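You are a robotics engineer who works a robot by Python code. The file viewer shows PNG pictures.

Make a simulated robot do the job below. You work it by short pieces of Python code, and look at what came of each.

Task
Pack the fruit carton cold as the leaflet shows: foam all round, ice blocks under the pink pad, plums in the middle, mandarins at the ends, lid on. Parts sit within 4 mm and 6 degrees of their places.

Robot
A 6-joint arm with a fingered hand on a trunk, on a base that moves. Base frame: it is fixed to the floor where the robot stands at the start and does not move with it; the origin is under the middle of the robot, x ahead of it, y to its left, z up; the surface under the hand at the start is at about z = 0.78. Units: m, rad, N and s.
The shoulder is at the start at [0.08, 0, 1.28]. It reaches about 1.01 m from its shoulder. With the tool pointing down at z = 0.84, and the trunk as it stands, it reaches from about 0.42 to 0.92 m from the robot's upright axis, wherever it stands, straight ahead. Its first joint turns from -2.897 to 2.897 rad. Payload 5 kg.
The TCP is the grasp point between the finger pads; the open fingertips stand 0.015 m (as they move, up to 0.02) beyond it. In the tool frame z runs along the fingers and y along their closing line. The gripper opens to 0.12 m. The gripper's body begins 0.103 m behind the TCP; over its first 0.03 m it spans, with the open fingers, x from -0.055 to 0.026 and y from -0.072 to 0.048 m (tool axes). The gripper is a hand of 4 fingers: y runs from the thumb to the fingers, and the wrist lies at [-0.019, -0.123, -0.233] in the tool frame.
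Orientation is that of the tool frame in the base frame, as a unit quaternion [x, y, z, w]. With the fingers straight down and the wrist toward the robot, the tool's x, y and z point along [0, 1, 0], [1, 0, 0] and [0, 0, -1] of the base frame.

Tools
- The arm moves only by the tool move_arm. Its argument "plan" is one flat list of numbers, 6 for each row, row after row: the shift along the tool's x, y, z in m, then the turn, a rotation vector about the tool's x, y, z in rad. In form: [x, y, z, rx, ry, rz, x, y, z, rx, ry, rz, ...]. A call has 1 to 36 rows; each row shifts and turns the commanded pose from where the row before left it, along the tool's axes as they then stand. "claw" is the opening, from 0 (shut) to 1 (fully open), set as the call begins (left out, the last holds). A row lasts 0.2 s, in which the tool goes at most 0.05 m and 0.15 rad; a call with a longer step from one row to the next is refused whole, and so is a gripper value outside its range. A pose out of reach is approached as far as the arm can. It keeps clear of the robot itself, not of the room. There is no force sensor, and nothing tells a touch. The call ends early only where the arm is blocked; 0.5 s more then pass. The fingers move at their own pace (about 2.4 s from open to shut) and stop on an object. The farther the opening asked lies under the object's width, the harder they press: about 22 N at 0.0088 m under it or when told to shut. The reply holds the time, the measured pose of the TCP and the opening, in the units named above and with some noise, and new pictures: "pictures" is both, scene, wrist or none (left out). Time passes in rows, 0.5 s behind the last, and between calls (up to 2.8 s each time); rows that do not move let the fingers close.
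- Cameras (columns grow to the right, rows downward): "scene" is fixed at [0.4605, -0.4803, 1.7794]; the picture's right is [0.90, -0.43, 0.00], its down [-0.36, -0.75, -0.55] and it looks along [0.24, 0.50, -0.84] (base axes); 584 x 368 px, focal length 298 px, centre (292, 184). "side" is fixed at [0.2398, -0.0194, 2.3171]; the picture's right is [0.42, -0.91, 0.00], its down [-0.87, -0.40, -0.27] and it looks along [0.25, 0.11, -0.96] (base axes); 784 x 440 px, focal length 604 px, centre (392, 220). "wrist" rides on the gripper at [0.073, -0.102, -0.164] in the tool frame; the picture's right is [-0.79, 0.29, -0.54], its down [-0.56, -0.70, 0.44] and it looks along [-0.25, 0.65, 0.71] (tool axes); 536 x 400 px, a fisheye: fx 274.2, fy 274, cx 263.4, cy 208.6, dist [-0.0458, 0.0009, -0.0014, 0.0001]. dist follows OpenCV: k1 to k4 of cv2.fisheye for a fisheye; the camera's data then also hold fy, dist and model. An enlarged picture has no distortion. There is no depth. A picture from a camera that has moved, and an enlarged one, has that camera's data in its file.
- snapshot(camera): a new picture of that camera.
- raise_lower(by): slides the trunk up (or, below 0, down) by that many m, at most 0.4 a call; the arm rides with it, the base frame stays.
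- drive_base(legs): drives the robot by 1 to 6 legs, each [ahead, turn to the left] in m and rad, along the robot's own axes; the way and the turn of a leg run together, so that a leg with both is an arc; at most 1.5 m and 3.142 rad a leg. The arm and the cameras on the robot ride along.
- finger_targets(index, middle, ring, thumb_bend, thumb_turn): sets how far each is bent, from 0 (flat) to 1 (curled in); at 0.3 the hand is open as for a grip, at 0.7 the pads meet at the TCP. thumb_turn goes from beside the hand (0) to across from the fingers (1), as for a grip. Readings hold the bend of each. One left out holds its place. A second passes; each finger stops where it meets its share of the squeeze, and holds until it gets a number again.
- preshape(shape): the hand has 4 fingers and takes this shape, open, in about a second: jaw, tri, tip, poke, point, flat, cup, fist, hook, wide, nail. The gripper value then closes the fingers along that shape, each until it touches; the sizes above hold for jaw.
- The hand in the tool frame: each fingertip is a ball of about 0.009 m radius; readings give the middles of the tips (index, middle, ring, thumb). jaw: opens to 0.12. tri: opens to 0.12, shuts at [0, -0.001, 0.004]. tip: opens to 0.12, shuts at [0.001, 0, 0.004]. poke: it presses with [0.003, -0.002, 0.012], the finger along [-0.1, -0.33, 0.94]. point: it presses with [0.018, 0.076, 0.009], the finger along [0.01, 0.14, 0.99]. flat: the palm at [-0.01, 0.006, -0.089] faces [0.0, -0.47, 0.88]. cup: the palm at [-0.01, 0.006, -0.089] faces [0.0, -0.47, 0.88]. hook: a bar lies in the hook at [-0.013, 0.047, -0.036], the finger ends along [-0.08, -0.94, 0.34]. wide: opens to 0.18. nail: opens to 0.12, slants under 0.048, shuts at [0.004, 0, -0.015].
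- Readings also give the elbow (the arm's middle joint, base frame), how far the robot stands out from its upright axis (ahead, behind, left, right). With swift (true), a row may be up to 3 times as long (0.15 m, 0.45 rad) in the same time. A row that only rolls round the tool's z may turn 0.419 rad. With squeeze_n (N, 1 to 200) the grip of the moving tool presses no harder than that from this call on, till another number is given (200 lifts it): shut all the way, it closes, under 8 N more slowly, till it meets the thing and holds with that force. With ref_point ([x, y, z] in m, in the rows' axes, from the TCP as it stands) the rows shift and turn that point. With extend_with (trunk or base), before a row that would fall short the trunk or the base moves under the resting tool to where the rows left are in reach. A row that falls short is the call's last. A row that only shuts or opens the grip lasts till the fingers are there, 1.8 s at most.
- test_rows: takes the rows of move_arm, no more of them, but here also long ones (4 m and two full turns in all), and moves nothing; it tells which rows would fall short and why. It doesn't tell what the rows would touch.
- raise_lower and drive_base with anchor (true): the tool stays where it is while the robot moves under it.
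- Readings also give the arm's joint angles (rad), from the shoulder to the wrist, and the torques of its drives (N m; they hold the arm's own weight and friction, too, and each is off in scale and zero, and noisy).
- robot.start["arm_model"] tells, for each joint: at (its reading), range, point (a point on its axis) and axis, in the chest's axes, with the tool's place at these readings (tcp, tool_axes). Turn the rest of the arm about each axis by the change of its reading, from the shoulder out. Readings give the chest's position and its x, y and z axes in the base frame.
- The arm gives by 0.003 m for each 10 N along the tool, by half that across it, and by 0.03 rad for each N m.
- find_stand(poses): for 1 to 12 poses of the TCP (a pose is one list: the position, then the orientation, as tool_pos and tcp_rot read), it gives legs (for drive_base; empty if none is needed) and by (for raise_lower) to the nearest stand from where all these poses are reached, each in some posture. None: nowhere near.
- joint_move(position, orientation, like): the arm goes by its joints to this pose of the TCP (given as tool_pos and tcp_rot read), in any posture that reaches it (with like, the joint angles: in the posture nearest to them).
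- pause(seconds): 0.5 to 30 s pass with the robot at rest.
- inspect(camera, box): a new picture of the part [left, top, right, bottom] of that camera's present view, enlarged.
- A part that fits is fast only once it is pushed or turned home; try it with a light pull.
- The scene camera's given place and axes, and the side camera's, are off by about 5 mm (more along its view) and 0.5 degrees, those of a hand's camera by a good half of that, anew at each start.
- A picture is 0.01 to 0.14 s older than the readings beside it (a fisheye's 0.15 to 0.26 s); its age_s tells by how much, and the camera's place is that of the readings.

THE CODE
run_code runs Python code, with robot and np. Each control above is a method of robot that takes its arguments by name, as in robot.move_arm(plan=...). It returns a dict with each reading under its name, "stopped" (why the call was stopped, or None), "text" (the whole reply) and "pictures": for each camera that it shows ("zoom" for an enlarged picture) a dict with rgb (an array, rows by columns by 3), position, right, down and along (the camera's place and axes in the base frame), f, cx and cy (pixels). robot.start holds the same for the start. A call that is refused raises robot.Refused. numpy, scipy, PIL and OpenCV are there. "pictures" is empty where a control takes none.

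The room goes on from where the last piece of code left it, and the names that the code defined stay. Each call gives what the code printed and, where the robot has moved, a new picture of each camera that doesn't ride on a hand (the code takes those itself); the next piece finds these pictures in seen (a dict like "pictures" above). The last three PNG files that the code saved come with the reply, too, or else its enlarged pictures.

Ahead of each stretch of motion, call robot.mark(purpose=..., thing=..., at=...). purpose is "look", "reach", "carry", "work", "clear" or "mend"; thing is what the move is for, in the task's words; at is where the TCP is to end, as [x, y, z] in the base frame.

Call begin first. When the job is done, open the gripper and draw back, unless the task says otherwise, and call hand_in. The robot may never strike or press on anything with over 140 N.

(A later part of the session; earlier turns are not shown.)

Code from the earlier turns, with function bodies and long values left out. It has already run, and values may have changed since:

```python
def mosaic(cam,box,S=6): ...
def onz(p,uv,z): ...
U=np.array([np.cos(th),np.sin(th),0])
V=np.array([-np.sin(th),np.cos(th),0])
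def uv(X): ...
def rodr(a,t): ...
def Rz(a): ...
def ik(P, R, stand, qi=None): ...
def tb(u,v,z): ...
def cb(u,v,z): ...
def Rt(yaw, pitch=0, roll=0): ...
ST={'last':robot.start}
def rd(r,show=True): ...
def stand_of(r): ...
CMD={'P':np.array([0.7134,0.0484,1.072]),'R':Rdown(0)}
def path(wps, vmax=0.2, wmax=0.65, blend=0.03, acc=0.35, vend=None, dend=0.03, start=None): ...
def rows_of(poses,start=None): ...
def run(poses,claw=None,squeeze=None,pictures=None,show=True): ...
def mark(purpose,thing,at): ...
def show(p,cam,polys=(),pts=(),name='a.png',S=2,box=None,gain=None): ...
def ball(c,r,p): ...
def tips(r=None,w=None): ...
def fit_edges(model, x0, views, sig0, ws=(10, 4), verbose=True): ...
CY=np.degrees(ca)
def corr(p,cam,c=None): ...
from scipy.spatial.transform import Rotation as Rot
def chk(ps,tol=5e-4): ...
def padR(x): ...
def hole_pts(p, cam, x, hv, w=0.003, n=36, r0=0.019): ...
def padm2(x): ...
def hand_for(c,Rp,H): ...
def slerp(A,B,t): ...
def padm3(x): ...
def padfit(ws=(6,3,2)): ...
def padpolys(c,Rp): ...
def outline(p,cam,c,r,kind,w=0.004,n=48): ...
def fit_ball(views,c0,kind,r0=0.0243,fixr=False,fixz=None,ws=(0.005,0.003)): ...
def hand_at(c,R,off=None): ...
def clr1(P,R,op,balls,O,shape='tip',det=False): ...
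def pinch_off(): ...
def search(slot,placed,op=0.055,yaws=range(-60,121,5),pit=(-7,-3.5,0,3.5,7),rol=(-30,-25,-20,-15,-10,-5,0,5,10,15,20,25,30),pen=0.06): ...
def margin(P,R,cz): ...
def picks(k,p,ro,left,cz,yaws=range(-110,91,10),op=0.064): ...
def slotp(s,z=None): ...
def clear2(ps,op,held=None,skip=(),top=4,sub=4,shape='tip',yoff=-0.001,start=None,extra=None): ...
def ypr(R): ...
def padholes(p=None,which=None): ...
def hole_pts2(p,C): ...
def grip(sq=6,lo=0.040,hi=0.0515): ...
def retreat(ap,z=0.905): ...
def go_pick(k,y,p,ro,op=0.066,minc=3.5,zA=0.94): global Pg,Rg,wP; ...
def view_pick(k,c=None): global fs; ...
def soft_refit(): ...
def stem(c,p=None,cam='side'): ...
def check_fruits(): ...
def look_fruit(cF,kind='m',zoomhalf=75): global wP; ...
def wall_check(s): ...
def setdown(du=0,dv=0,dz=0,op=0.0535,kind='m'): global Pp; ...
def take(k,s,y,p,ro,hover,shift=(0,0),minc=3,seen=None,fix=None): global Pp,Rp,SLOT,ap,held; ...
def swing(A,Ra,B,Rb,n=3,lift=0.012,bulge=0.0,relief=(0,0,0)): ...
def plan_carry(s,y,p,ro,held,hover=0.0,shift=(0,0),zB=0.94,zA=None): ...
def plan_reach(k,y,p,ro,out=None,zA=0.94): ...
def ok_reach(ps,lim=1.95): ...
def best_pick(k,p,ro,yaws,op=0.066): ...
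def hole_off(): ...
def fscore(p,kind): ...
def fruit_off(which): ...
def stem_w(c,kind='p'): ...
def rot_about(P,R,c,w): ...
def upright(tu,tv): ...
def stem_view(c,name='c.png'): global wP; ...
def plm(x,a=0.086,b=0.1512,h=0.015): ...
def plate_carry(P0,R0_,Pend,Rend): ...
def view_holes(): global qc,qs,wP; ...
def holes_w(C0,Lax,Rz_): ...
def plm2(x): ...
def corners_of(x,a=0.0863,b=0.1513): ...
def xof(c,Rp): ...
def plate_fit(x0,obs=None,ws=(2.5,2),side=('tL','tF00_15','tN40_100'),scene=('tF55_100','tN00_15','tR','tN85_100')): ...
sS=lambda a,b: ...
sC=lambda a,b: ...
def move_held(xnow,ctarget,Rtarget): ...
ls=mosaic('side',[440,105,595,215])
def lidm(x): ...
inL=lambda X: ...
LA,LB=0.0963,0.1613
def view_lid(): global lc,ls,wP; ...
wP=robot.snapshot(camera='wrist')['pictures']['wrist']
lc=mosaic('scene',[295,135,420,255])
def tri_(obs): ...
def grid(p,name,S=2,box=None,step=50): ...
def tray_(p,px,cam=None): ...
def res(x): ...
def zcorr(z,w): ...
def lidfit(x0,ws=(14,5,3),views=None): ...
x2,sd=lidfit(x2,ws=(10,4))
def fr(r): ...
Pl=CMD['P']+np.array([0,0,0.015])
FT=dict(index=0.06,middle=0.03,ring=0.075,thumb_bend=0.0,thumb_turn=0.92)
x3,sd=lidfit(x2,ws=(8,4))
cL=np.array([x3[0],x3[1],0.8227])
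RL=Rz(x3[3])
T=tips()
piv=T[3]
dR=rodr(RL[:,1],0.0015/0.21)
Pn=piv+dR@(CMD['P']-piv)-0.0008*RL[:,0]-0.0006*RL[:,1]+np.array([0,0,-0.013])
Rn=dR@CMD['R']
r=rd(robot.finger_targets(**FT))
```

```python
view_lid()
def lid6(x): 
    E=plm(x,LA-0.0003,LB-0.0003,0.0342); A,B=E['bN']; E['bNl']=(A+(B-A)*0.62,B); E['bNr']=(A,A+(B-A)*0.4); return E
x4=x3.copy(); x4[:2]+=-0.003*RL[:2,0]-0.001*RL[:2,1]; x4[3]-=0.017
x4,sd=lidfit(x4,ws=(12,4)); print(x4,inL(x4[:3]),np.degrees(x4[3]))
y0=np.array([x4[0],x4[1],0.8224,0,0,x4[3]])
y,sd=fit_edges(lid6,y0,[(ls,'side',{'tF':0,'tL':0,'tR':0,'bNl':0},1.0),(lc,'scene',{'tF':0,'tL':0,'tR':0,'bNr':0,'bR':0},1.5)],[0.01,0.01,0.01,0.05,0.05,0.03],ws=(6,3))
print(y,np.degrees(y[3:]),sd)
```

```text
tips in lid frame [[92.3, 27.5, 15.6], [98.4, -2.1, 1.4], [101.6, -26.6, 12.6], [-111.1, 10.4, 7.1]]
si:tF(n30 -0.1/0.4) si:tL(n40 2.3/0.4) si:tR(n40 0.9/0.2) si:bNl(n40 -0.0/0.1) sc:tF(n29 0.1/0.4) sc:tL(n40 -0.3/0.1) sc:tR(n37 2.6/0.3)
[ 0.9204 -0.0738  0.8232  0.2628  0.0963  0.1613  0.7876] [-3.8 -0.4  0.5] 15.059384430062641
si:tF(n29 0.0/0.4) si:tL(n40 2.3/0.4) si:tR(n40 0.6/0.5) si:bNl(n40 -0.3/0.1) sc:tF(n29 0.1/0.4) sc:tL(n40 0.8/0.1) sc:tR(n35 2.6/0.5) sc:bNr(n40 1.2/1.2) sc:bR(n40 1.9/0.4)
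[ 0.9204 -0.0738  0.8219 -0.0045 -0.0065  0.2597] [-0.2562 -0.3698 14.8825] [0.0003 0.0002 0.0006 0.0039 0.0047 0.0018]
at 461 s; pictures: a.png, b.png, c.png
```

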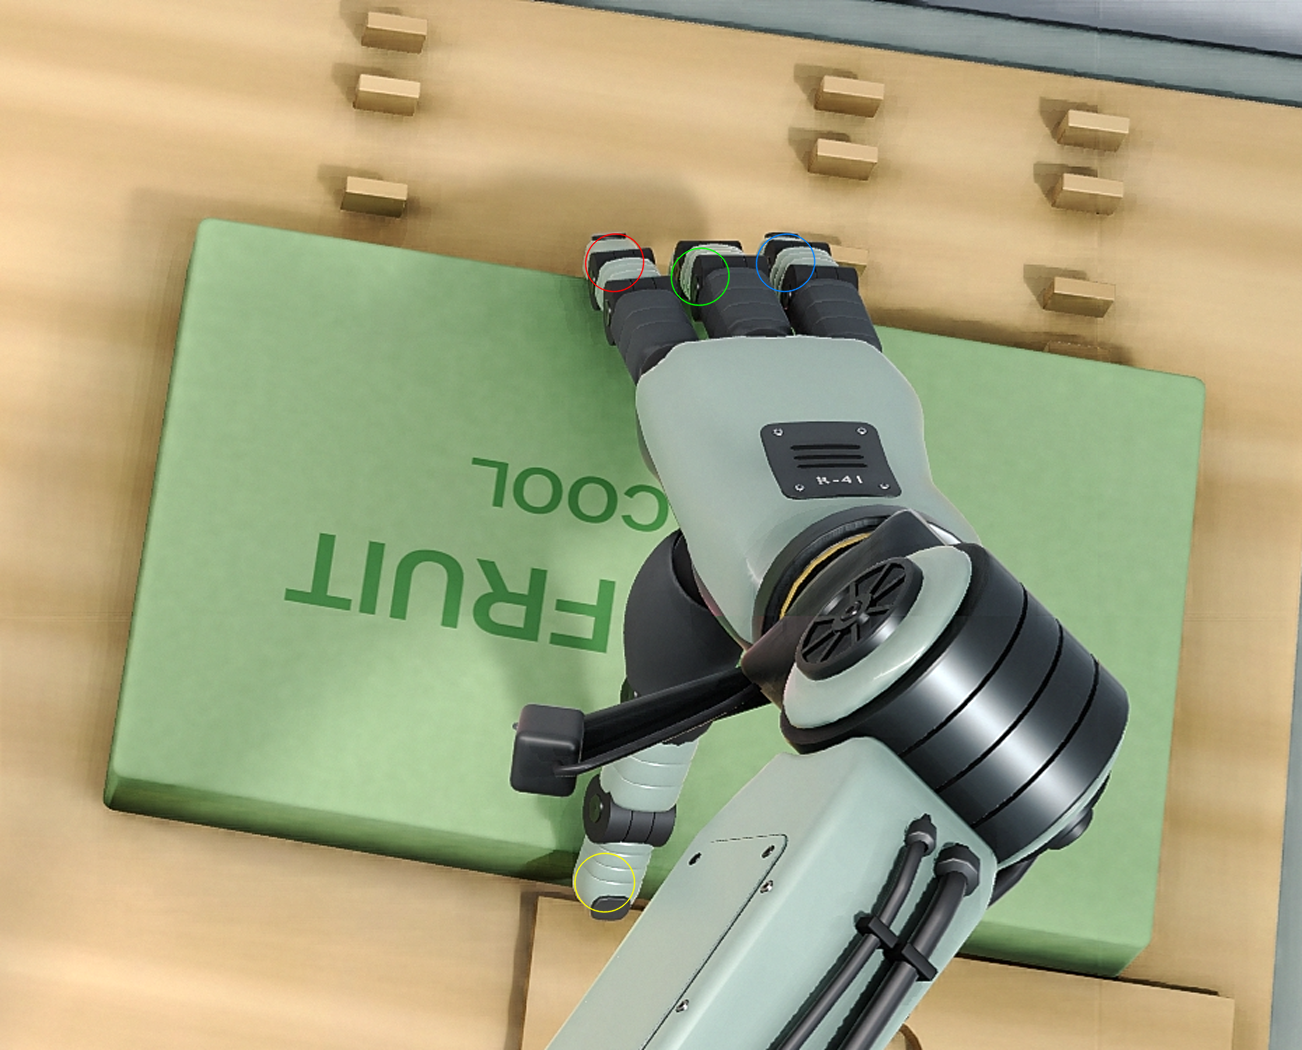

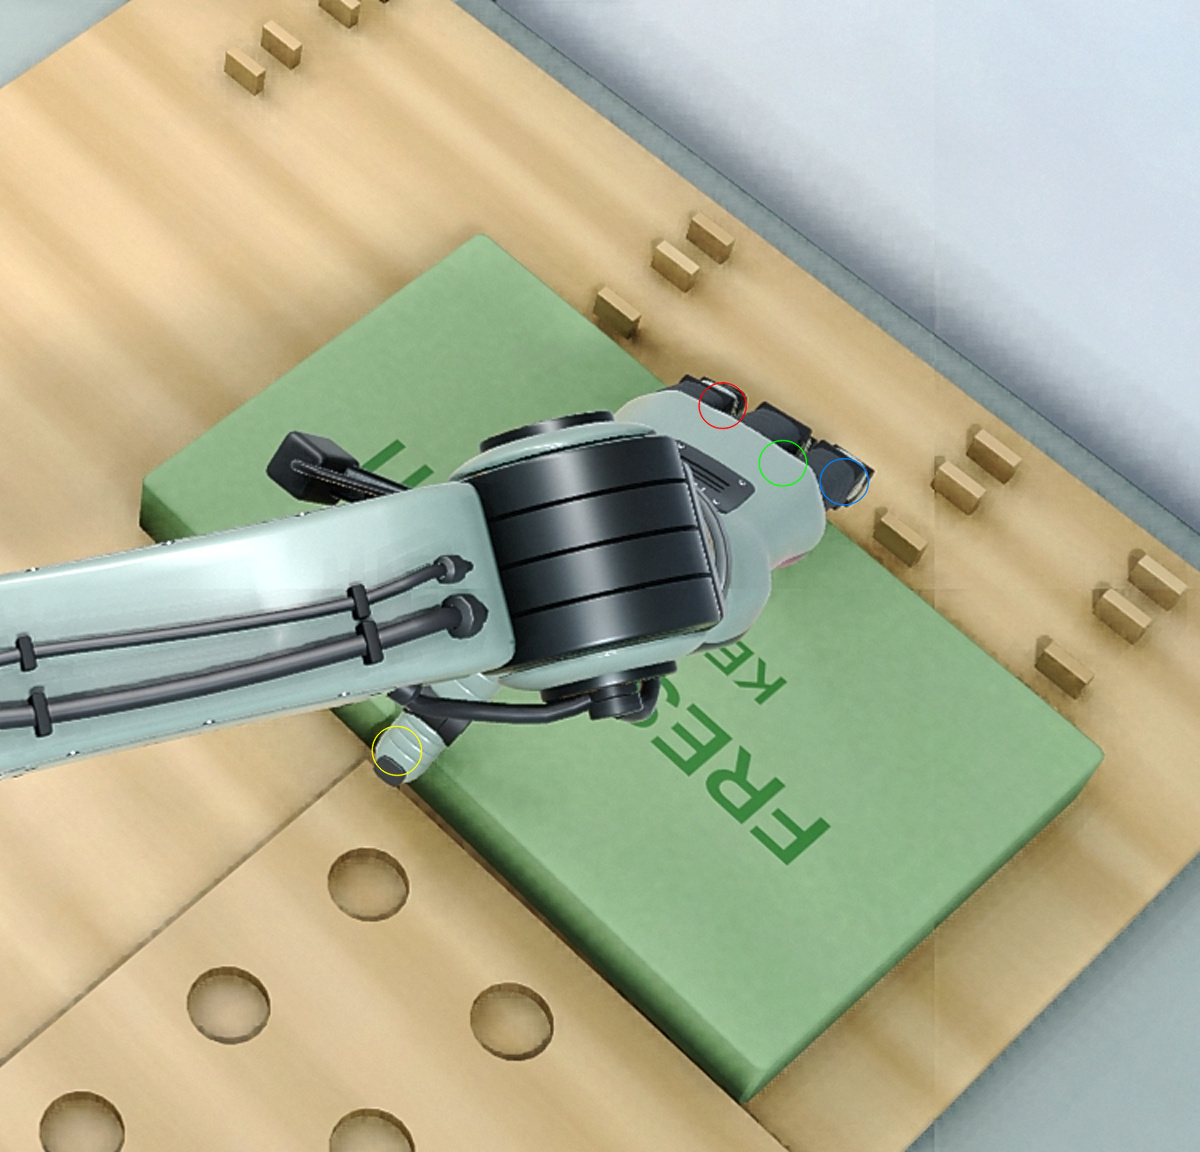

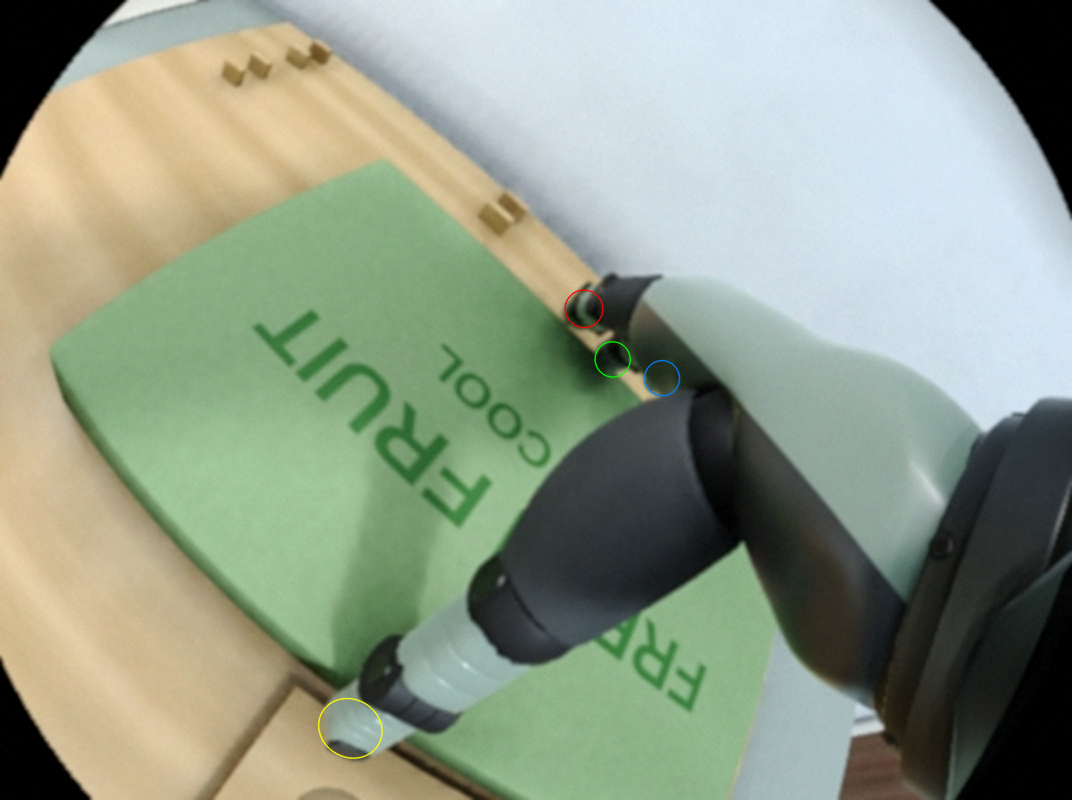

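```python
mA=mosaic('side',[350,70,520,310]); mB=mosaic('scene',[215,115,345,310])
pl=[np.linspace(tb(0.4665,0.25,0.779),tb(0.4720,-0.45,0.779),20),np.linspace(tb(0.5346,0.0452,0.7876),tb(0.5407,-0.5332,0.7876),20),np.linspace(tb(0.5346,0.0452,0.7876),tb(1.0707,0.0516,0.7876),20)]
show(mA,'side',pl,name='a.png',S=1.0,box=(0,0,1020,1440)); show(mB,'scene',pl,name='b.png',S=1.2,box=(0,0,780,1170))
```

```text
at 461 s; pictures: a.png, b.png
```

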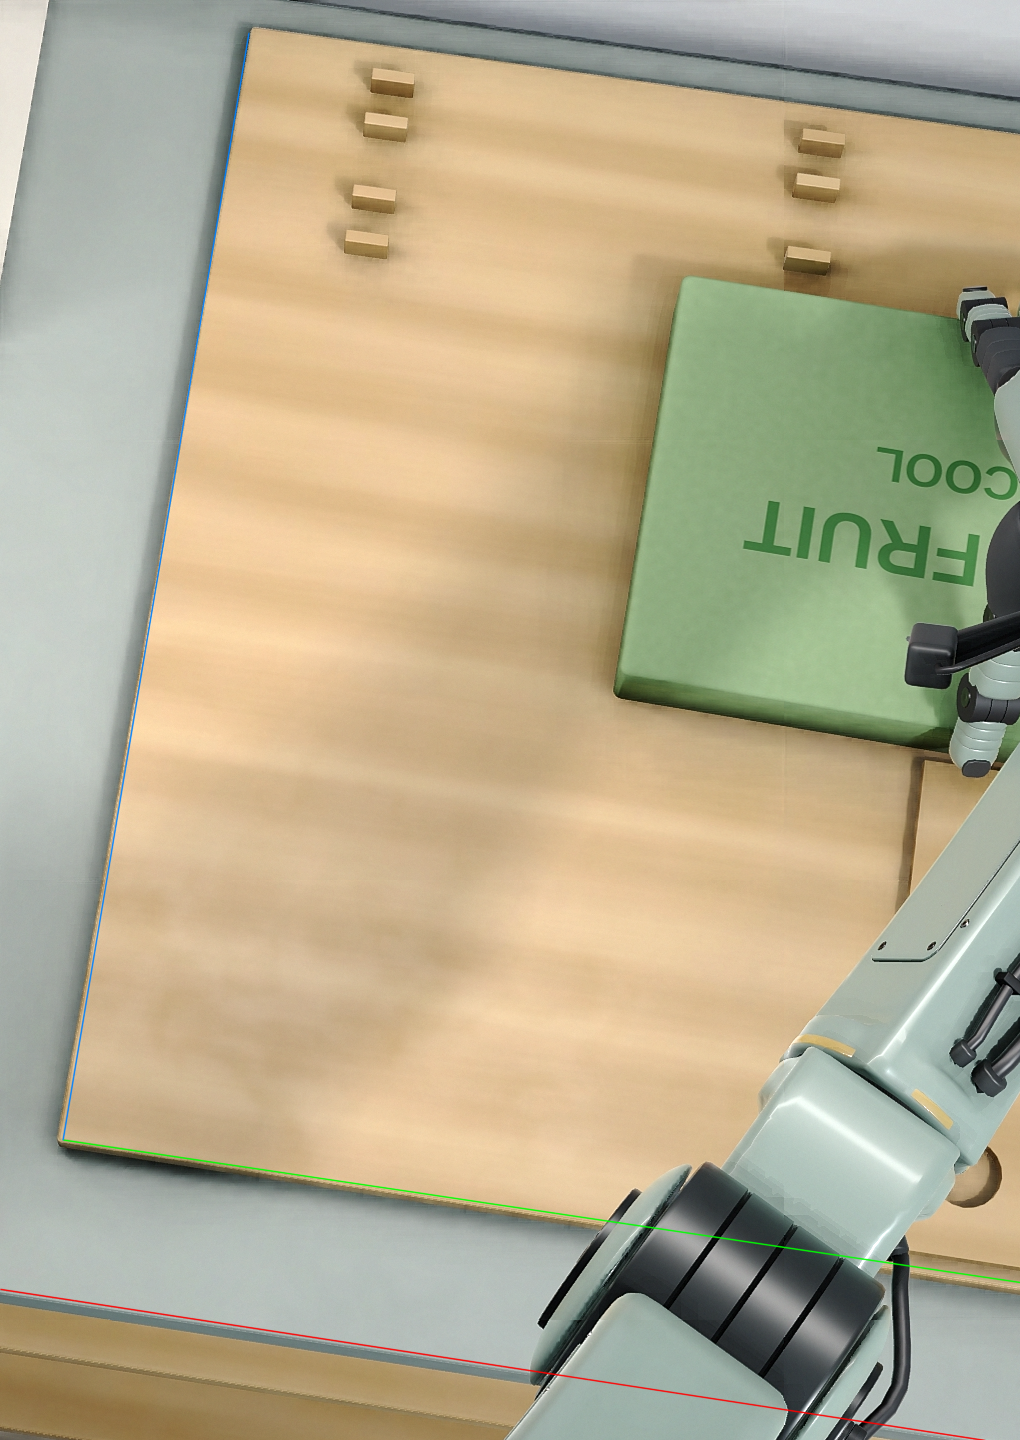

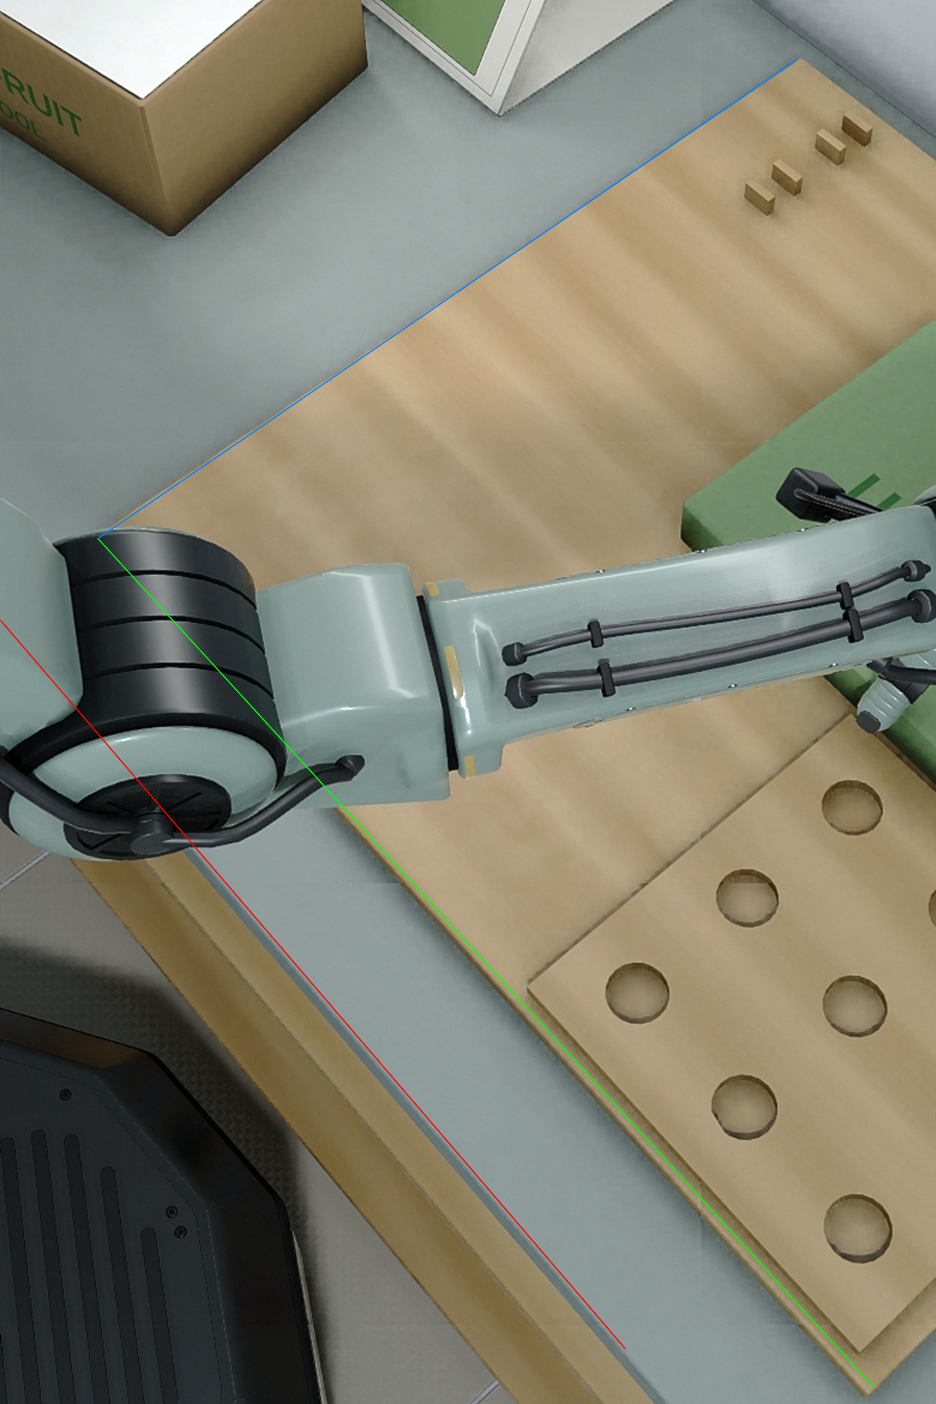

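```python
cA=corr(mA,'side'); cB=corr(mB,'scene')
print('left holder front top',uv(onz(cA,(346,237),0.8026)),uv(onz(cA,(388,242),0.8026)))
print('board BL',uv(onz(cA,(924,760),0.796)),'FL',uv(onz(cB,(529/1.2,989/1.2),0.796)))
print('tray FL',uv(onz(cA,(60,1140),0.7876)),uv(onz(cA,(600,1220),0.7876)))
st=stand_of(ST['last']); print(st,uv(np.array([st[0],st[1],0])))
def Rh(head,p):  # tool z along the heading, pitched p deg below level, fingers on top
    return Rt(head,90-p) 
print(np.round(Rh(0,7),3))
def tryik(P,R,stand,seed=None):
    best=None
    for sd in ([seed] if seed is not None else [])+[[0,1.0,0,1.0,0,1.0,0],[-0.5,1.0,0,1.0,-0.5,1.0,0.3],[-0.3,0.7,0,1.2,0.2,-1.0,0]]:
        q,e,el,wr=ik(P,R,stand,np.array(sd,float))
        if e<1e-4: return q,el,wr
    return None
for s_ in (0.28,0.33,0.38,0.45):
  for cz in (1.15,1.25,1.35,1.42):
    S_=(st[0]-s_*np.cos(st[2]),st[1]-s_*np.sin(st[2]),st[2],cz); out=[]
    for nm,P_,R_ in [('pre',tb(0.40,-0.02,0.806),Rh(16.3,7)),('pick',tb(0.447,-0.02,0.805),Rh(16.3,7)),('place',cb(-0.088,0,0.93),Rh(CY,21)),('press',cb(0,0,0.905),Rh(CY,60)),('down',cb(0,0,0.905),Rh(CY,90))]:
        a=tryik(P_,R_,S_)
        out.append(nm+':'+('--' if a is None else '%s el(%.2f,%.2f)'%(np.round(a[0][[1,3,4,5]],1).tolist(),np.hypot(a[1][0]-S_[0],a[1][1]-S_[1]),a[1][2])))
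    print(s_,cz,' '.join(out))
```

```text
left holder front top [ 0.9669 -0.0102  0.8026] [ 0.9675 -0.0295  0.8026]
board BL [ 0.7615 -0.2995  0.796 ] FL [ 0.5431 -0.3028  0.796 ]
tray FL [0.5344 0.0465 0.7876] [ 0.537  -0.1871  0.7876]
(0.1656, -0.0173, np.float64(-0.20167104960561405), 1.4226) [ 0.1545 -0.0621  0.    ]
[[ 0.     0.122 -0.993]
 [ 1.     0.     0.   ]
 [ 0.    -0.993 -0.122]]
0.28 1.15 pre:-- pick:-- place:-- press:-- down:[1.2, 0.8, -0.1, -1.3] el(0.45,1.04)
0.28 1.25 pre:-- pick:-- place:-- press:-- down:[1.1, 0.7, -0.2, -1.2] el(0.44,1.10)
0.28 1.35 pre:-- pick:-- place:-- press:-- down:--
0.28 1.42 pre:-- pick:-- place:-- press:-- down:--
0.33 1.15 pre:-- pick:-- place:-- press:-- down:--
0.33 1.25 pre:-- pick:-- place:-- press:-- down:--
0.33 1.35 pre:-- pick:-- place:-- press:-- down:--
0.33 1.42 pre:-- pick:-- place:-- press:-- down:--
0.38 1.15 pre:-- pick:-- place:-- press:-- down:--
0.38 1.25 pre:-- pick:-- place:-- press:-- down:--
0.38 1.35 pre:-- pick:-- place:-- press:-- down:--
0.38 1.42 pre:-- pick:-- place:-- press:-- down:--
0.45 1.15 pre:-- pick:-- place:-- press:-- down:--
0.45 1.25 pre:-- pick:-- place:-- press:-- down:--
0.45 1.35 pre:-- pick:-- place:-- press:-- down:--
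0.45 1.42 pre:-- pick:-- place:-- press:-- down:--
at 461 s; pictures: none, as the robot has not moved
```

```python
def Rh(head,p): return Rt(head,p-90)
print(np.round(Rh(0,7),3))
for s_ in (0.24,0.28,0.33,0.38,0.45):
  for cz in (1.15,1.25,1.35,1.42):
    S_=(st[0]-s_*np.cos(st[2]),st[1]-s_*np.sin(st[2]),st[2],cz); out=[]
    for nm,P_,R_ in [('pre',tb(0.40,-0.02,0.806),Rh(16.3,7)),('pick',tb(0.447,-0.02,0.805),Rh(16.3,7)),('place',cb(-0.088,0,0.93),Rh(CY,21)),('press',cb(0,0,0.905),Rh(CY,60))]:
        a=tryik(P_,R_,S_)
        out.append(nm+':'+('--' if a is None else '%s el(%.2f,%.2f)'%(np.round(a[0][[1,3,4,5]],1).tolist(),np.hypot(a[1][0]-S_[0],a[1][1]-S_[1]),a[1][2])))
    print(s_,cz,' '.join(out))
```

```text
[[ 0.     0.122  0.993]
 [ 1.     0.     0.   ]
 [ 0.     0.993 -0.122]]
0.24 1.15 pre:[-0.6, 2.0, -0.5, 0.7] el(0.10,0.78) pick:[-0.4, 2.0, -0.4, 0.6] el(0.07,0.77) place:[0.3, 1.7, -1.2, -0.4] el(0.21,0.78) press:[0.7, 1.5, -0.3, -1.1] el(0.35,0.88)
0.24 1.25 pre:[-0.5, 1.7, -0.4, 1.0] el(0.07,0.87) pick:[-0.4, 1.6, -0.3, 0.9] el(0.04,0.86) place:[0.3, 1.5, 1.3, 0.4] el(0.19,0.87) press:[0.6, 1.3, -0.4, -0.9] el(0.32,0.95)
0.24 1.35 pre:[-0.3, 1.2, -0.3, 1.2] el(0.02,0.95) pick:[-0.2, 1.2, -0.3, 1.2] el(0.03,0.94) place:[0.3, 1.2, 0.8, 0.5] el(0.20,0.97) press:[0.6, 1.1, -0.5, -0.6] el(0.31,1.03)
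0.24 1.42 pre:[-0.1, 0.8, -0.3, 1.5] el(0.06,1.01) pick:[-0.0, 0.6, -0.2, 1.5] el(0.11,1.01) place:[0.4, 0.9, 0.6, 0.7] el(0.23,1.05) press:[0.6, 0.9, -0.7, -0.5] el(0.32,1.11)
0.28 1.15 pre:[-0.5, 2.0, -0.5, 0.7] el(0.07,0.77) pick:[-0.4, 1.9, -0.5, 0.6] el(0.03,0.75) place:[0.4, 1.7, -1.1, -0.4] el(0.23,0.78) press:[0.8, 1.3, -0.3, -1.0] el(0.37,0.89)
0.28 1.25 pre:[-0.4, 1.6, -0.4, 0.9] el(0.04,0.86) pick:[-0.3, 1.6, -0.4, 0.9] el(0.01,0.85) place:[0.3, 1.4, 1.3, 0.3] el(0.22,0.87) press:[0.7, 1.2, -0.3, -0.8] el(0.35,0.96)
0.28 1.35 pre:[-0.2, 1.2, -0.4, 1.2] el(0.02,0.95) pick:[-0.1, 1.1, -0.3, 1.2] el(0.06,0.94) place:[0.3, 1.1, 0.7, 0.5] el(0.22,0.98) press:[0.7, 1.0, -0.5, -0.6] el(0.34,1.05)
0.28 1.42 pre:[-0.0, 0.7, -0.3, 1.5] el(0.11,1.01) pick:[0.1, 0.4, -0.3, 1.6] el(0.17,1.02) place:[0.4, 0.7, 0.5, 0.8] el(0.26,1.07) press:[0.7, 0.7, -0.8, -0.4] el(0.35,1.14)
0.33 1.15 pre:[-0.3, 1.9, -0.6, 0.7] el(0.02,0.75) pick:[-0.2, 1.8, -0.5, 0.6] el(0.03,0.75) place:[0.4, 1.6, -1.1, -0.3] el(0.26,0.80) press:[0.9, 1.2, -0.2, -0.9] el(0.39,0.92)
0.33 1.25 pre:[-0.3, 1.6, -0.5, 0.9] el(0.01,0.85) pick:[-0.2, 1.5, -0.4, 0.9] el(0.05,0.84) place:[0.4, 1.3, 1.1, 0.3] el(0.25,0.89) press:[0.8, 1.0, -0.3, -0.7] el(0.37,0.99)
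0.33 1.35 pre:[-0.1, 1.1, -0.4, 1.2] el(0.07,0.94) pick:[-0.0, 1.0, -0.3, 1.2] el(0.11,0.94) place:[0.4, 1.0, 0.5, 0.5] el(0.26,1.00) press:[0.8, 0.8, -0.5, -0.4] el(0.37,1.09)
0.33 1.42 pre:[0.1, 0.4, -0.4, 1.6] el(0.18,1.02) pick:-- place:[0.6, 0.5, 0.3, 0.8] el(0.31,1.10) press:--
0.38 1.15 pre:[-0.2, 1.8, -0.6, 0.6] el(0.03,0.74) pick:[-0.1, 1.7, -0.6, 0.6] el(0.07,0.74) place:[0.5, 1.4, -1.1, -0.2] el(0.29,0.81) press:[1.0, 1.0, -0.2, -0.8] el(0.42,0.95)
0.38 1.25 pre:[-0.2, 1.5, -0.5, 0.9] el(0.05,0.84) pick:[-0.1, 1.3, -0.4, 0.9] el(0.10,0.84) place:[0.5, 1.2, 0.8, 0.3] el(0.28,0.91) press:[0.9, 0.8, -0.3, -0.6] el(0.41,1.03)
0.38 1.35 pre:[-0.0, 0.9, -0.4, 1.2] el(0.12,0.94) pick:[0.1, 0.8, -0.3, 1.2] el(0.17,0.95) place:[0.5, 0.8, 0.3, 0.6] el(0.30,1.02) press:--
0.38 1.42 pre:-- pick:-- place:-- press:--
0.45 1.15 pre:[-0.0, 1.6, -0.7, 0.6] el(0.10,0.74) pick:[0.1, 1.5, -0.6, 0.6] el(0.14,0.75) place:[0.6, 1.2, 1.4, 0.1] el(0.34,0.85) press:[1.2, 0.5, -0.2, -0.5] el(0.46,1.05)
0.45 1.25 pre:[0.0, 1.3, -0.5, 0.9] el(0.12,0.84) pick:[0.1, 1.1, -0.4, 0.9] el(0.17,0.85) place:[0.6, 0.9, 0.3, 0.3] el(0.33,0.95) press:--
0.45 1.35 pre:[0.2, 0.7, -0.4, 1.3] el(0.20,0.96) pick:-- place:-- press:--
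0.45 1.42 pre:-- pick:-- place:-- press:--
at 461 s; pictures: none, as the robot has not moved
```

```python
def pq(P,R): return [float(x) for x in list(P)+list(Rot.from_matrix(R).as_quat())]
for vv in (0.0,-0.05,-0.1):
    ps_=[pq(tb(0.41,vv,0.806),Rh(16.3,7)),pq(tb(0.447,vv,0.805),Rh(16.3,7)),pq(cb(-0.088,0,0.93),Rh(CY,21))]
    t=robot.find_stand(poses=ps_); print(vv,t['text'])
# self-collision test of equivalent poses from the present stand
hd=np.array([np.cos(st[2]),np.sin(st[2]),0])
for s_,cz in ((0.28,1.38),(0.33,1.36),(0.38,1.32),(0.42,1.28)):
    off=s_*hd+np.array([0,0,st[3]-cz])
    for nm,P_,R_ in [('pre',tb(0.41,0.0,0.806),Rh(16.3,7))]:
        try:
            t=robot.test_rows(plan=rows_of([(P_+off,R_)])); print(s_,cz,nm,t['text'][:600])
        except Exception as e: print('ref',e)
```

```text
0.0 legs: [[-0.075, 0.0]]
by: -0.2
-0.05 legs: [[0.0, -1.571], [0.075, 0.0], [0.0, 1.571]]
by: -0.2
-0.1 legs: [[0.0, -0.785], [-0.1061, 0.0], [0.0, 0.785]]
by: -0.2
0.28 1.38 pre every row is in reach
fingertips at the last pose, as now bent (base frame): [[0.657, 0.069, 0.958], [0.679, 0.044, 0.957], [0.674, 0.016, 0.958], [0.638, 0.078, 0.754]]
0.33 1.36 pre every row is in reach
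fingertips at the last pose, as now bent (base frame): [[0.706, 0.059, 0.978], [0.728, 0.034, 0.977], [0.723, 0.006, 0.978], [0.687, 0.068, 0.774]]
0.38 1.32 pre every row is in reach
fingertips at the last pose, as now bent (base frame): [[0.755, 0.049, 1.018], [0.777, 0.024, 1.017], [0.772, -0.004, 1.018], [0.736, 0.058, 0.814]]
0.42 1.28 pre every row is in reach
fingertips at the last pose, as now bent (base frame): [[0.794, 0.041, 1.058], [0.816, 0.016, 1.057], [0.811, -0.012, 1.058], [0.775, 0.05, 0.854]]
at 461 s; pictures: scene, side
```

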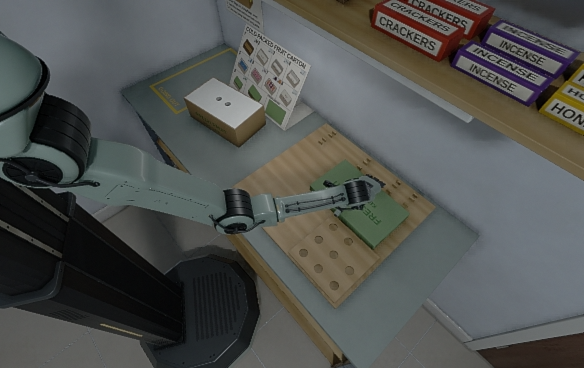

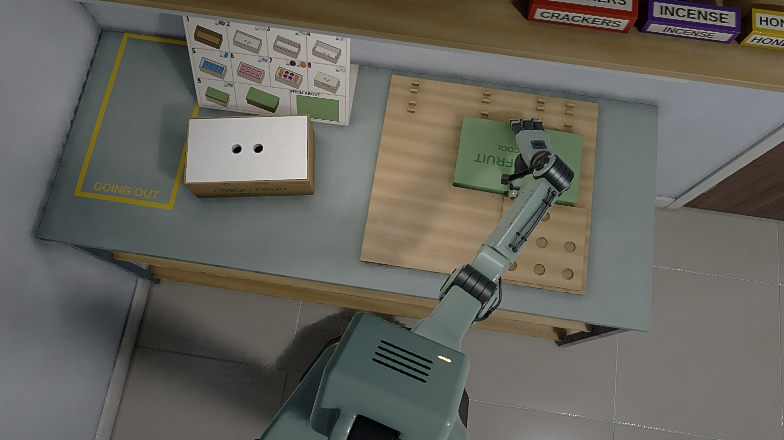

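```python
cL=np.array([x4[0],x4[1],0.8227]); RL=Rz(x4[3]); yLd=np.degrees(x4[3]); xl=x4.copy()
mark('carry','lid',tb(0.535,0.0,0.815))
Pn=CMD['P']+0.08*V-0.001*U
ps=path([(Pn,CMD['R'])],vmax=0.09,acc=0.2); chk(ps)
r=run(ps); fr(r)
def view_l2(bs=(340,90,600,330),bc=(215,120,420,310)):
    global wP,ls,lc
    wP=robot.snapshot(camera='wrist')['pictures']['wrist']; ls=mosaic('side',list(bs)); lc=mosaic('scene',list(bc))
def show_l2(x,bs,bc,E=None):
    E=E or lidm(x); pl=[np.linspace(E[k][0],E[k][1],30) for k in ('tF','tL','tN','tR','bN')]; T=tips()
    show(ls,'side',pl+[ball(t,0.009,corr(ls,'side')) for t in T],name='a.png',S=1.0,box=(0,0,6*(bs[2]-bs[0]),6*(bs[3]-bs[1])))
    show(lc,'scene',pl,name='b.png',S=1.2,box=(0,0,6*(bc[2]-bc[0]),6*(bc[3]-bc[1])))
    show(wP,'wrist',pl,name='c.png',S=1.6)
bs=(400,95,595,220); bc=(275,125,410,250); view_l2(bs,bc)
xp=xl.copy(); xp[:2]+=0.08*V[:2]; show_l2(xp,bs,bc)
```

```text
rows 7 err 0.0000 j6 1.08 elbow bend 1.04 elbow z 1.07
t=463.4 stopped None pos [ 0.8908 -0.0014  0.8185] yaw 25.32 z [-0.0138 -0.0031 -0.9999] w 0.1908
   off cmd mm [2.1 0.8 3.9] deg [-0.05  0.34 -0.29]
[0.06, 0.15, 0.07, 0.0, 0.8] [[13.7, 107.9, -21.3], [-19.1, 99.2, -1.3], [-41.2, 108.5, -18.4], [36.2, -96.7, -16.0]] 
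    lid [[94.3, 110.3, 15.7], [91.3, 76.4, -4.3], [104.6, 56.3, 12.6], [-111.1, 96.0, 13.2]] [12.47, -1.49, 7.43, 0.09, -0.01]
at 463 s; pictures: scene, side, a.png, b.png, c.png
```

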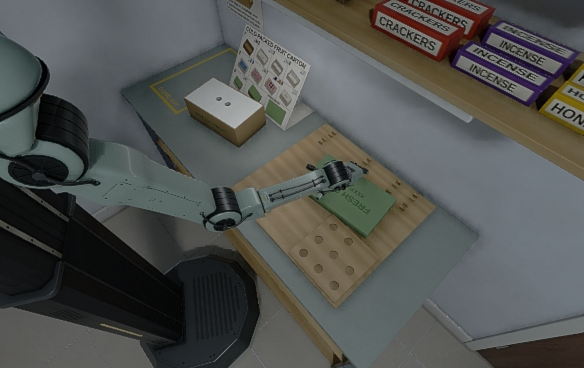

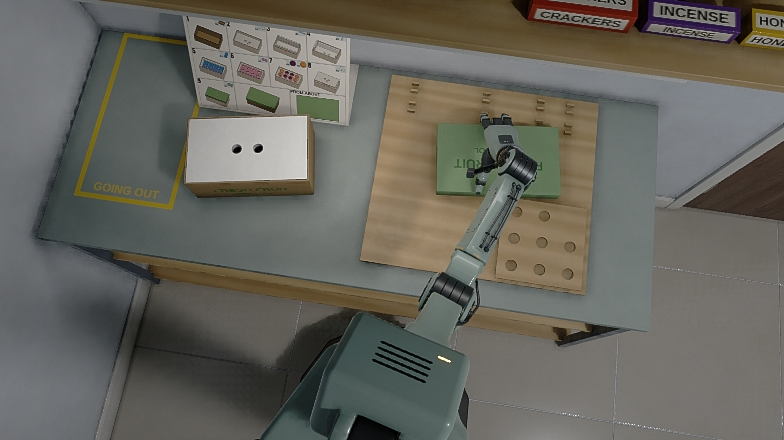

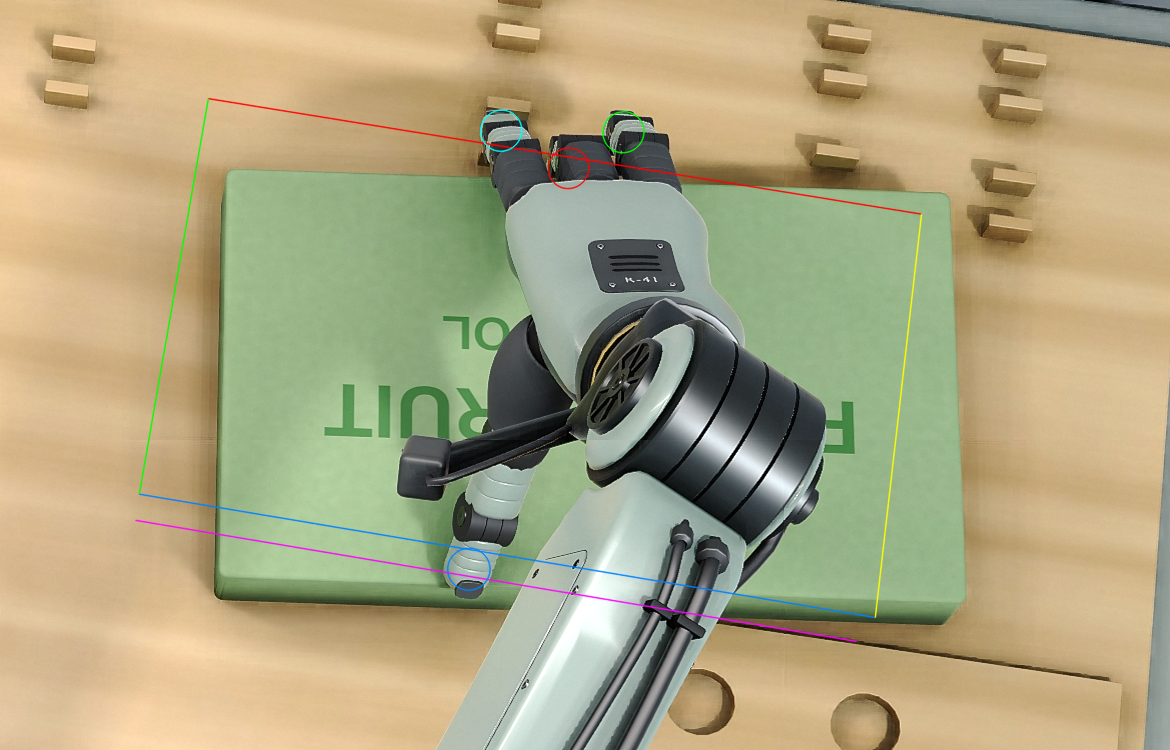

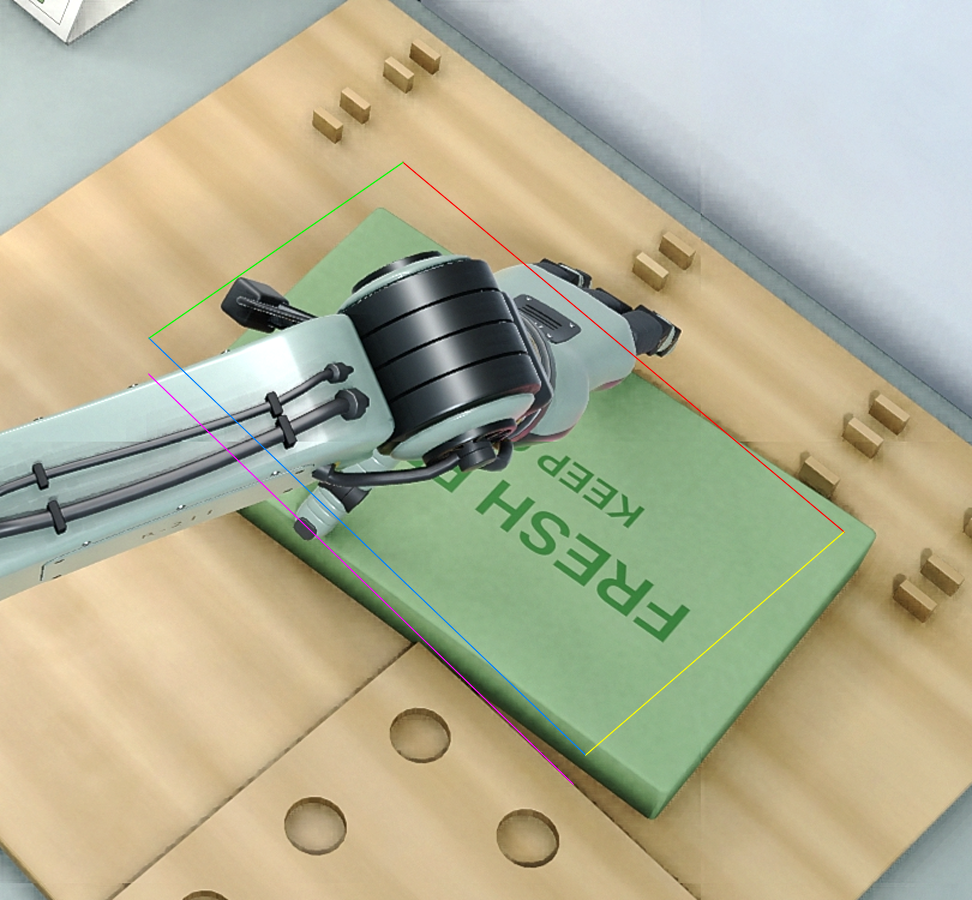

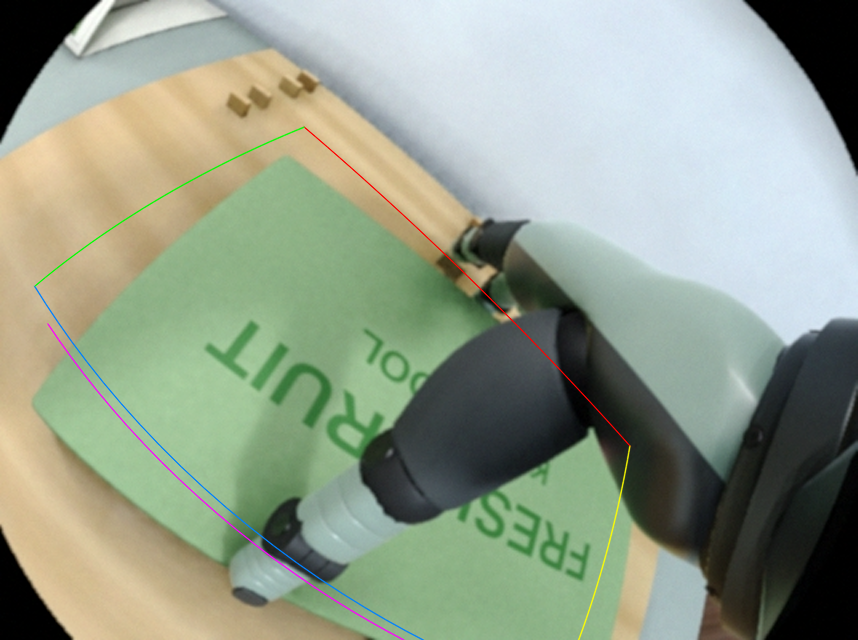

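```python
cS=corr(ls,'side')
C4=np.array([onz(cS,p,0.8222) for p in [(227,169),(948,192),(966,601),(214,572)]]); c_=C4.mean(0); d_=(C4[0]+C4[3]-C4[1]-C4[2]); yw=np.arctan2(d_[1],d_[0])-np.pi/2
xp=xl.copy(); xp[:2]=c_[:2]; xp[3]=yw
xl,sd=lidfit(xp,ws=(8,4)); print(xl,uv(xl[:3]),np.degrees(xl[3])-15.95)
cL=np.array([xl[0],xl[1],0.8227]); RL=Rz(xl[3]); yLd=np.degrees(xl[3]); fr(ST['last'])
print('corners uv',[np.round(uv(cL+RL@np.array([a*LA,b*LB,0]))[:2],3).tolist() for a,b in ((1,1),(1,-1),(-1,-1),(-1,1))])
print('board corner in lid frame',inL(tb(0.7615,-0.2995,0.796)))
```

```text
si:tF(n32 0.2/0.4) si:tL(n40 1.7/0.3) si:tR(n40 0.7/0.3) si:bNl(n40 0.1/0.2) sc:tF(n27 -0.1/0.3) sc:tL(n29 -0.2/0.3) sc:tR(n39 2.6/0.4)
[ 0.8964 -0.0242  0.8233  0.4019  0.0963  0.1613  0.7875] [ 0.8552 -0.2696  0.8233] 7.077586383578044
[0.06, 0.15, 0.07, 0.0, 0.8] [[13.7, 107.9, -21.3], [-19.1, 99.2, -1.3], [-41.2, 108.5, -18.4], [36.2, -96.7, -16.0]] 
    lid [[111.4, 41.1, 15.7], [103.7, 8.0, -4.3], [114.1, -13.7, 12.6], [-94.0, 55.4, 13.2]] [12.47, -1.49, 7.43, 0.09, -0.01]
corners uv [[0.931, -0.098], [0.971, -0.418], [0.779, -0.442], [0.74, -0.121]]
board corner in lid frame [-96.7 -18.1 -26.7]
at 463 s; pictures: none, as the robot has not moved
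```

```python
for dd in (1.35,1.5):
    Pb=np.array([st[0],st[1],0.9])-dd*hd
    t=robot.find_stand(poses=[pq(Pb,Rt(np.degrees(st[2])+180))]); print(dd,t['text'])
TF=np.array([[13,106,-19.5],[-14,121,-17.5],[-41,105.5,-19],[17,-95,-9]])/1000
yawH=-8.0
Rd=Rt(yawH,0)@rodr(np.array([1.,0,0]),np.radians(2.2)); 
print('z of tips rel',np.round(1000*(TF@Rd.T)[:,2],1))
Tw=TF@Rd.T; mid=(Tw[3]+Tw[:3].mean(0))/2
Pd=cL-mid; Pd[2]=cL[2]+0.0115-0.007-(Tw[:,2].mean())
print(Pd,[list(map(float,inL(t))) for t in Tw+Pd])
Pe=Pd+0.160*RL[:,1]+0.002*RL[:,0]
print(margin(Pd,Rd,st[3]),margin(Pe,Rd,st[3]))
```

```text
1.35 legs: None
by: None
1.5 legs: [[0.0, -0.084], [-0.9031, 0.0], [0.0, -0.963]]
by: 0.0
z of tips rel [15.4 12.8 14.9 12.6]
[ 0.8878 -0.0245  0.8132] [[90.1, -40.8, 6.0], [89.0, -71.6, 3.4], [61.8, -86.8, 5.5], [-80.3, 66.4, 3.2]]
(-1.06, 1.28, 0.17) (-1.17, 1.43, 0.5)
at 463 s; pictures: scene, side
```

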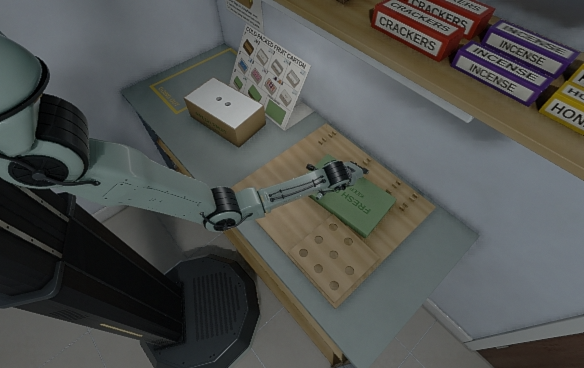

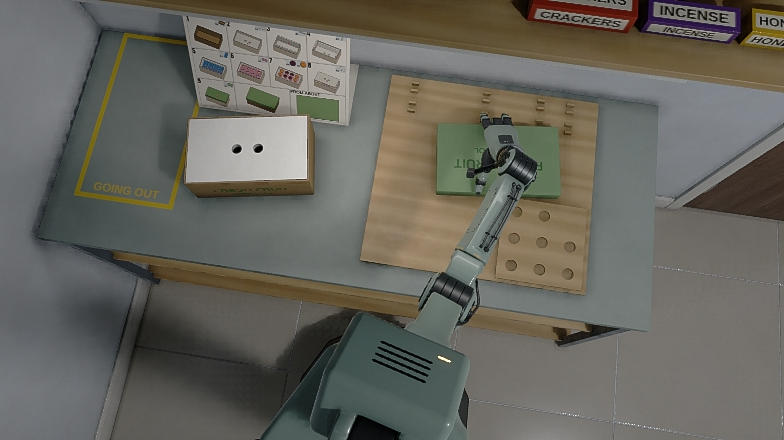

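```python
Rd=Rt(-12,0)@rodr(np.array([1.,0,0]),np.radians(2.4))
Tw=TF@Rd.T; L_=Tw@RL; mid=RL@np.array([(L_[:,0].max()+L_[:,0].min())/2,(L_[3,1]+L_[:3,1].mean())/2,0])
Pd=cL-mid; Pd[2]=cL[2]+0.0115-0.007-(Tw[:,2].mean())
print([list(map(float,inL(t))) for t in Tw+Pd])
FT=dict(index=0.075,middle=0.035,ring=0.085,thumb_bend=0.0,thumb_turn=0.92)
mark('carry','lid',Pd+0.16*RL[:,1])
r=rd(robot.finger_targets(**FT)); fr(r)
P0_,R0_=CMD['P'],CMD['R']
up=np.array([0,0,1.])
ps=path([(np.array([*P0_[:2],Pd[2]+0.021]),R0_),(Pd+0.019*up,Rd),(Pd,Rd)],vmax=0.12,wmax=0.55,blend=0.008,vend=0.03,dend=0.012)
for P_,R_ in ps: print([list(map(float,inL(t))) for t in (TF@R_.T+P_)[[1,3]]])
chk(ps)
```

```text
[[81.3, -47.0, 5.8], [78.0, -77.6, 3.2], [49.8, -90.9, 5.3], [-81.3, 71.8, 3.7]]
t=464.7 stopped None pos [ 0.8889 -0.0002  0.8199] yaw 25.17 z [-0.0304 -0.0068 -0.9995] w 0.1881
[0.06, 0.04, 0.08, 0.02, 0.89] [[13.3, 106.6, -19.4], [-19.0, 121.3, -16.0], [-39.4, 106.1, -18.2], [18.7, -95.2, -11.1]] 
    lid [[109.1, 42.2, 13.4], [124.9, 10.5, 9.4], [110.5, -10.5, 11.9], [-92.9, 40.1, 11.3]] [13.24, -1.51, 6.74, 0.06, 0.73]
[[123.2, 14.7, 15.4], [-94.1, 35.9, 8.7]]
[[121.7, 8.0, 27.8], [-94.4, 38.8, 21.6]]
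[[117.4, -7.3, 26.9], [-94.5, 45.3, 21.8]]
[[111.9, -22.3, 25.9], [-93.6, 51.5, 22.0]]
[[105.1, -36.9, 25.0], [-91.8, 57.4, 22.2]]
[[97.2, -51.0, 24.0], [-89.2, 62.7, 22.4]]
[[88.3, -64.5, 23.1], [-85.7, 67.5, 22.6]]
[[79.6, -75.6, 21.5], [-82.0, 71.2, 21.9]]
[[78.0, -77.6, 13.5], [-81.3, 71.8, 14.0]]
[[78.0, -77.6, 7.9], [-81.3, 71.8, 8.5]]
[[78.0, -77.6, 3.2], [-81.3, 71.8, 3.7]]
rows 11 err 0.0000 j6 1.14 elbow bend 1.23 elbow z 1.05
at 465 s; pictures: scene, side
```

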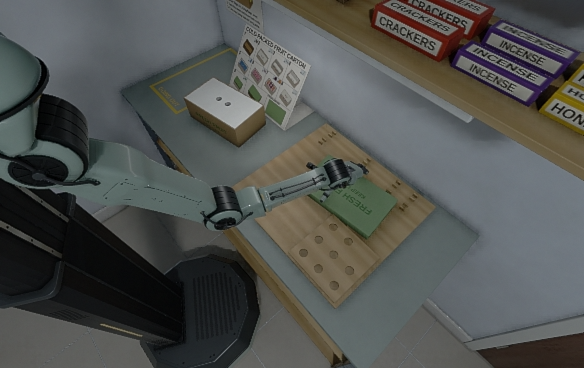

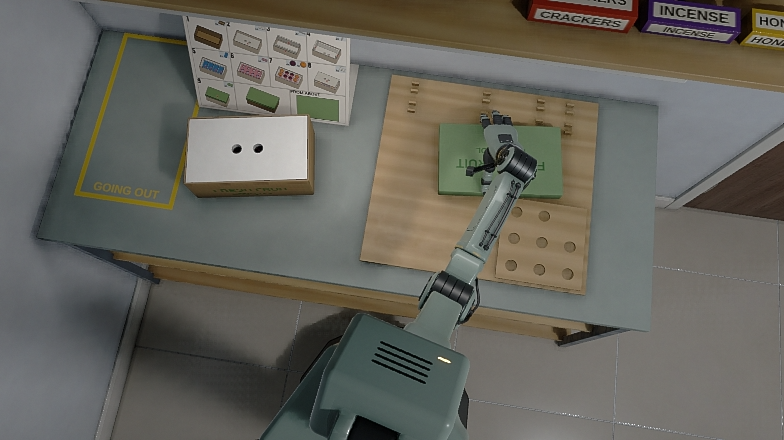

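```python
sh=-0.005*RL[:,1]
ps=path([(np.array([*P0_[:2],Pd[2]+0.021]),R0_),(Pd+sh+0.019*up,Rd),(Pd+sh,Rd)],vmax=0.12,wmax=0.55,blend=0.008,vend=0.03,dend=0.012)
Pe=Pd+sh+0.172*RL[:,1]+0.002*RL[:,0]
ps2=path([(Pe,Rd)],vmax=0.11,acc=0.2,start=ps[-1])
chk(ps+ps2)
r=run(ps+[ps[-1]]+ps2); fr(r)
bs=(350,95,560,230); bc=(245,115,395,240); view_l2(bs,bc)
xp=xl.copy(); xp[:2]+=0.162*RL[:2,1]; show_l2(xp,bs,bc)
```

```text
rows 22 err 0.0000 j6 1.21 elbow bend 1.23 elbow z 1.04
t=469.8 stopped None pos [0.8208 0.1273 0.8191] yaw -11.61 z [-0.0422  0.0043 -0.9991] w 0.1857
   off cmd mm [ 1.9 -1.   5.6] deg [-0.24  0.07  0.4 ]
[0.05, 0.02, 0.08, 0.09, 1.0] [[13.3, 106.6, -19.4], [-15.9, 123.4, -20.5], [-39.4, 106.1, -18.2], [-15.9, -91.3, -9.6]] 
    lid [[85.6, 119.0, 11.2], [82.9, 85.4, 11.7], [55.2, 75.9, 10.3], [-94.0, 207.6, 9.9]] [9.73, -1.43, 5.25, 1.06, 0.36]
at 470 s; pictures: scene, side, a.png, b.png, c.png
```

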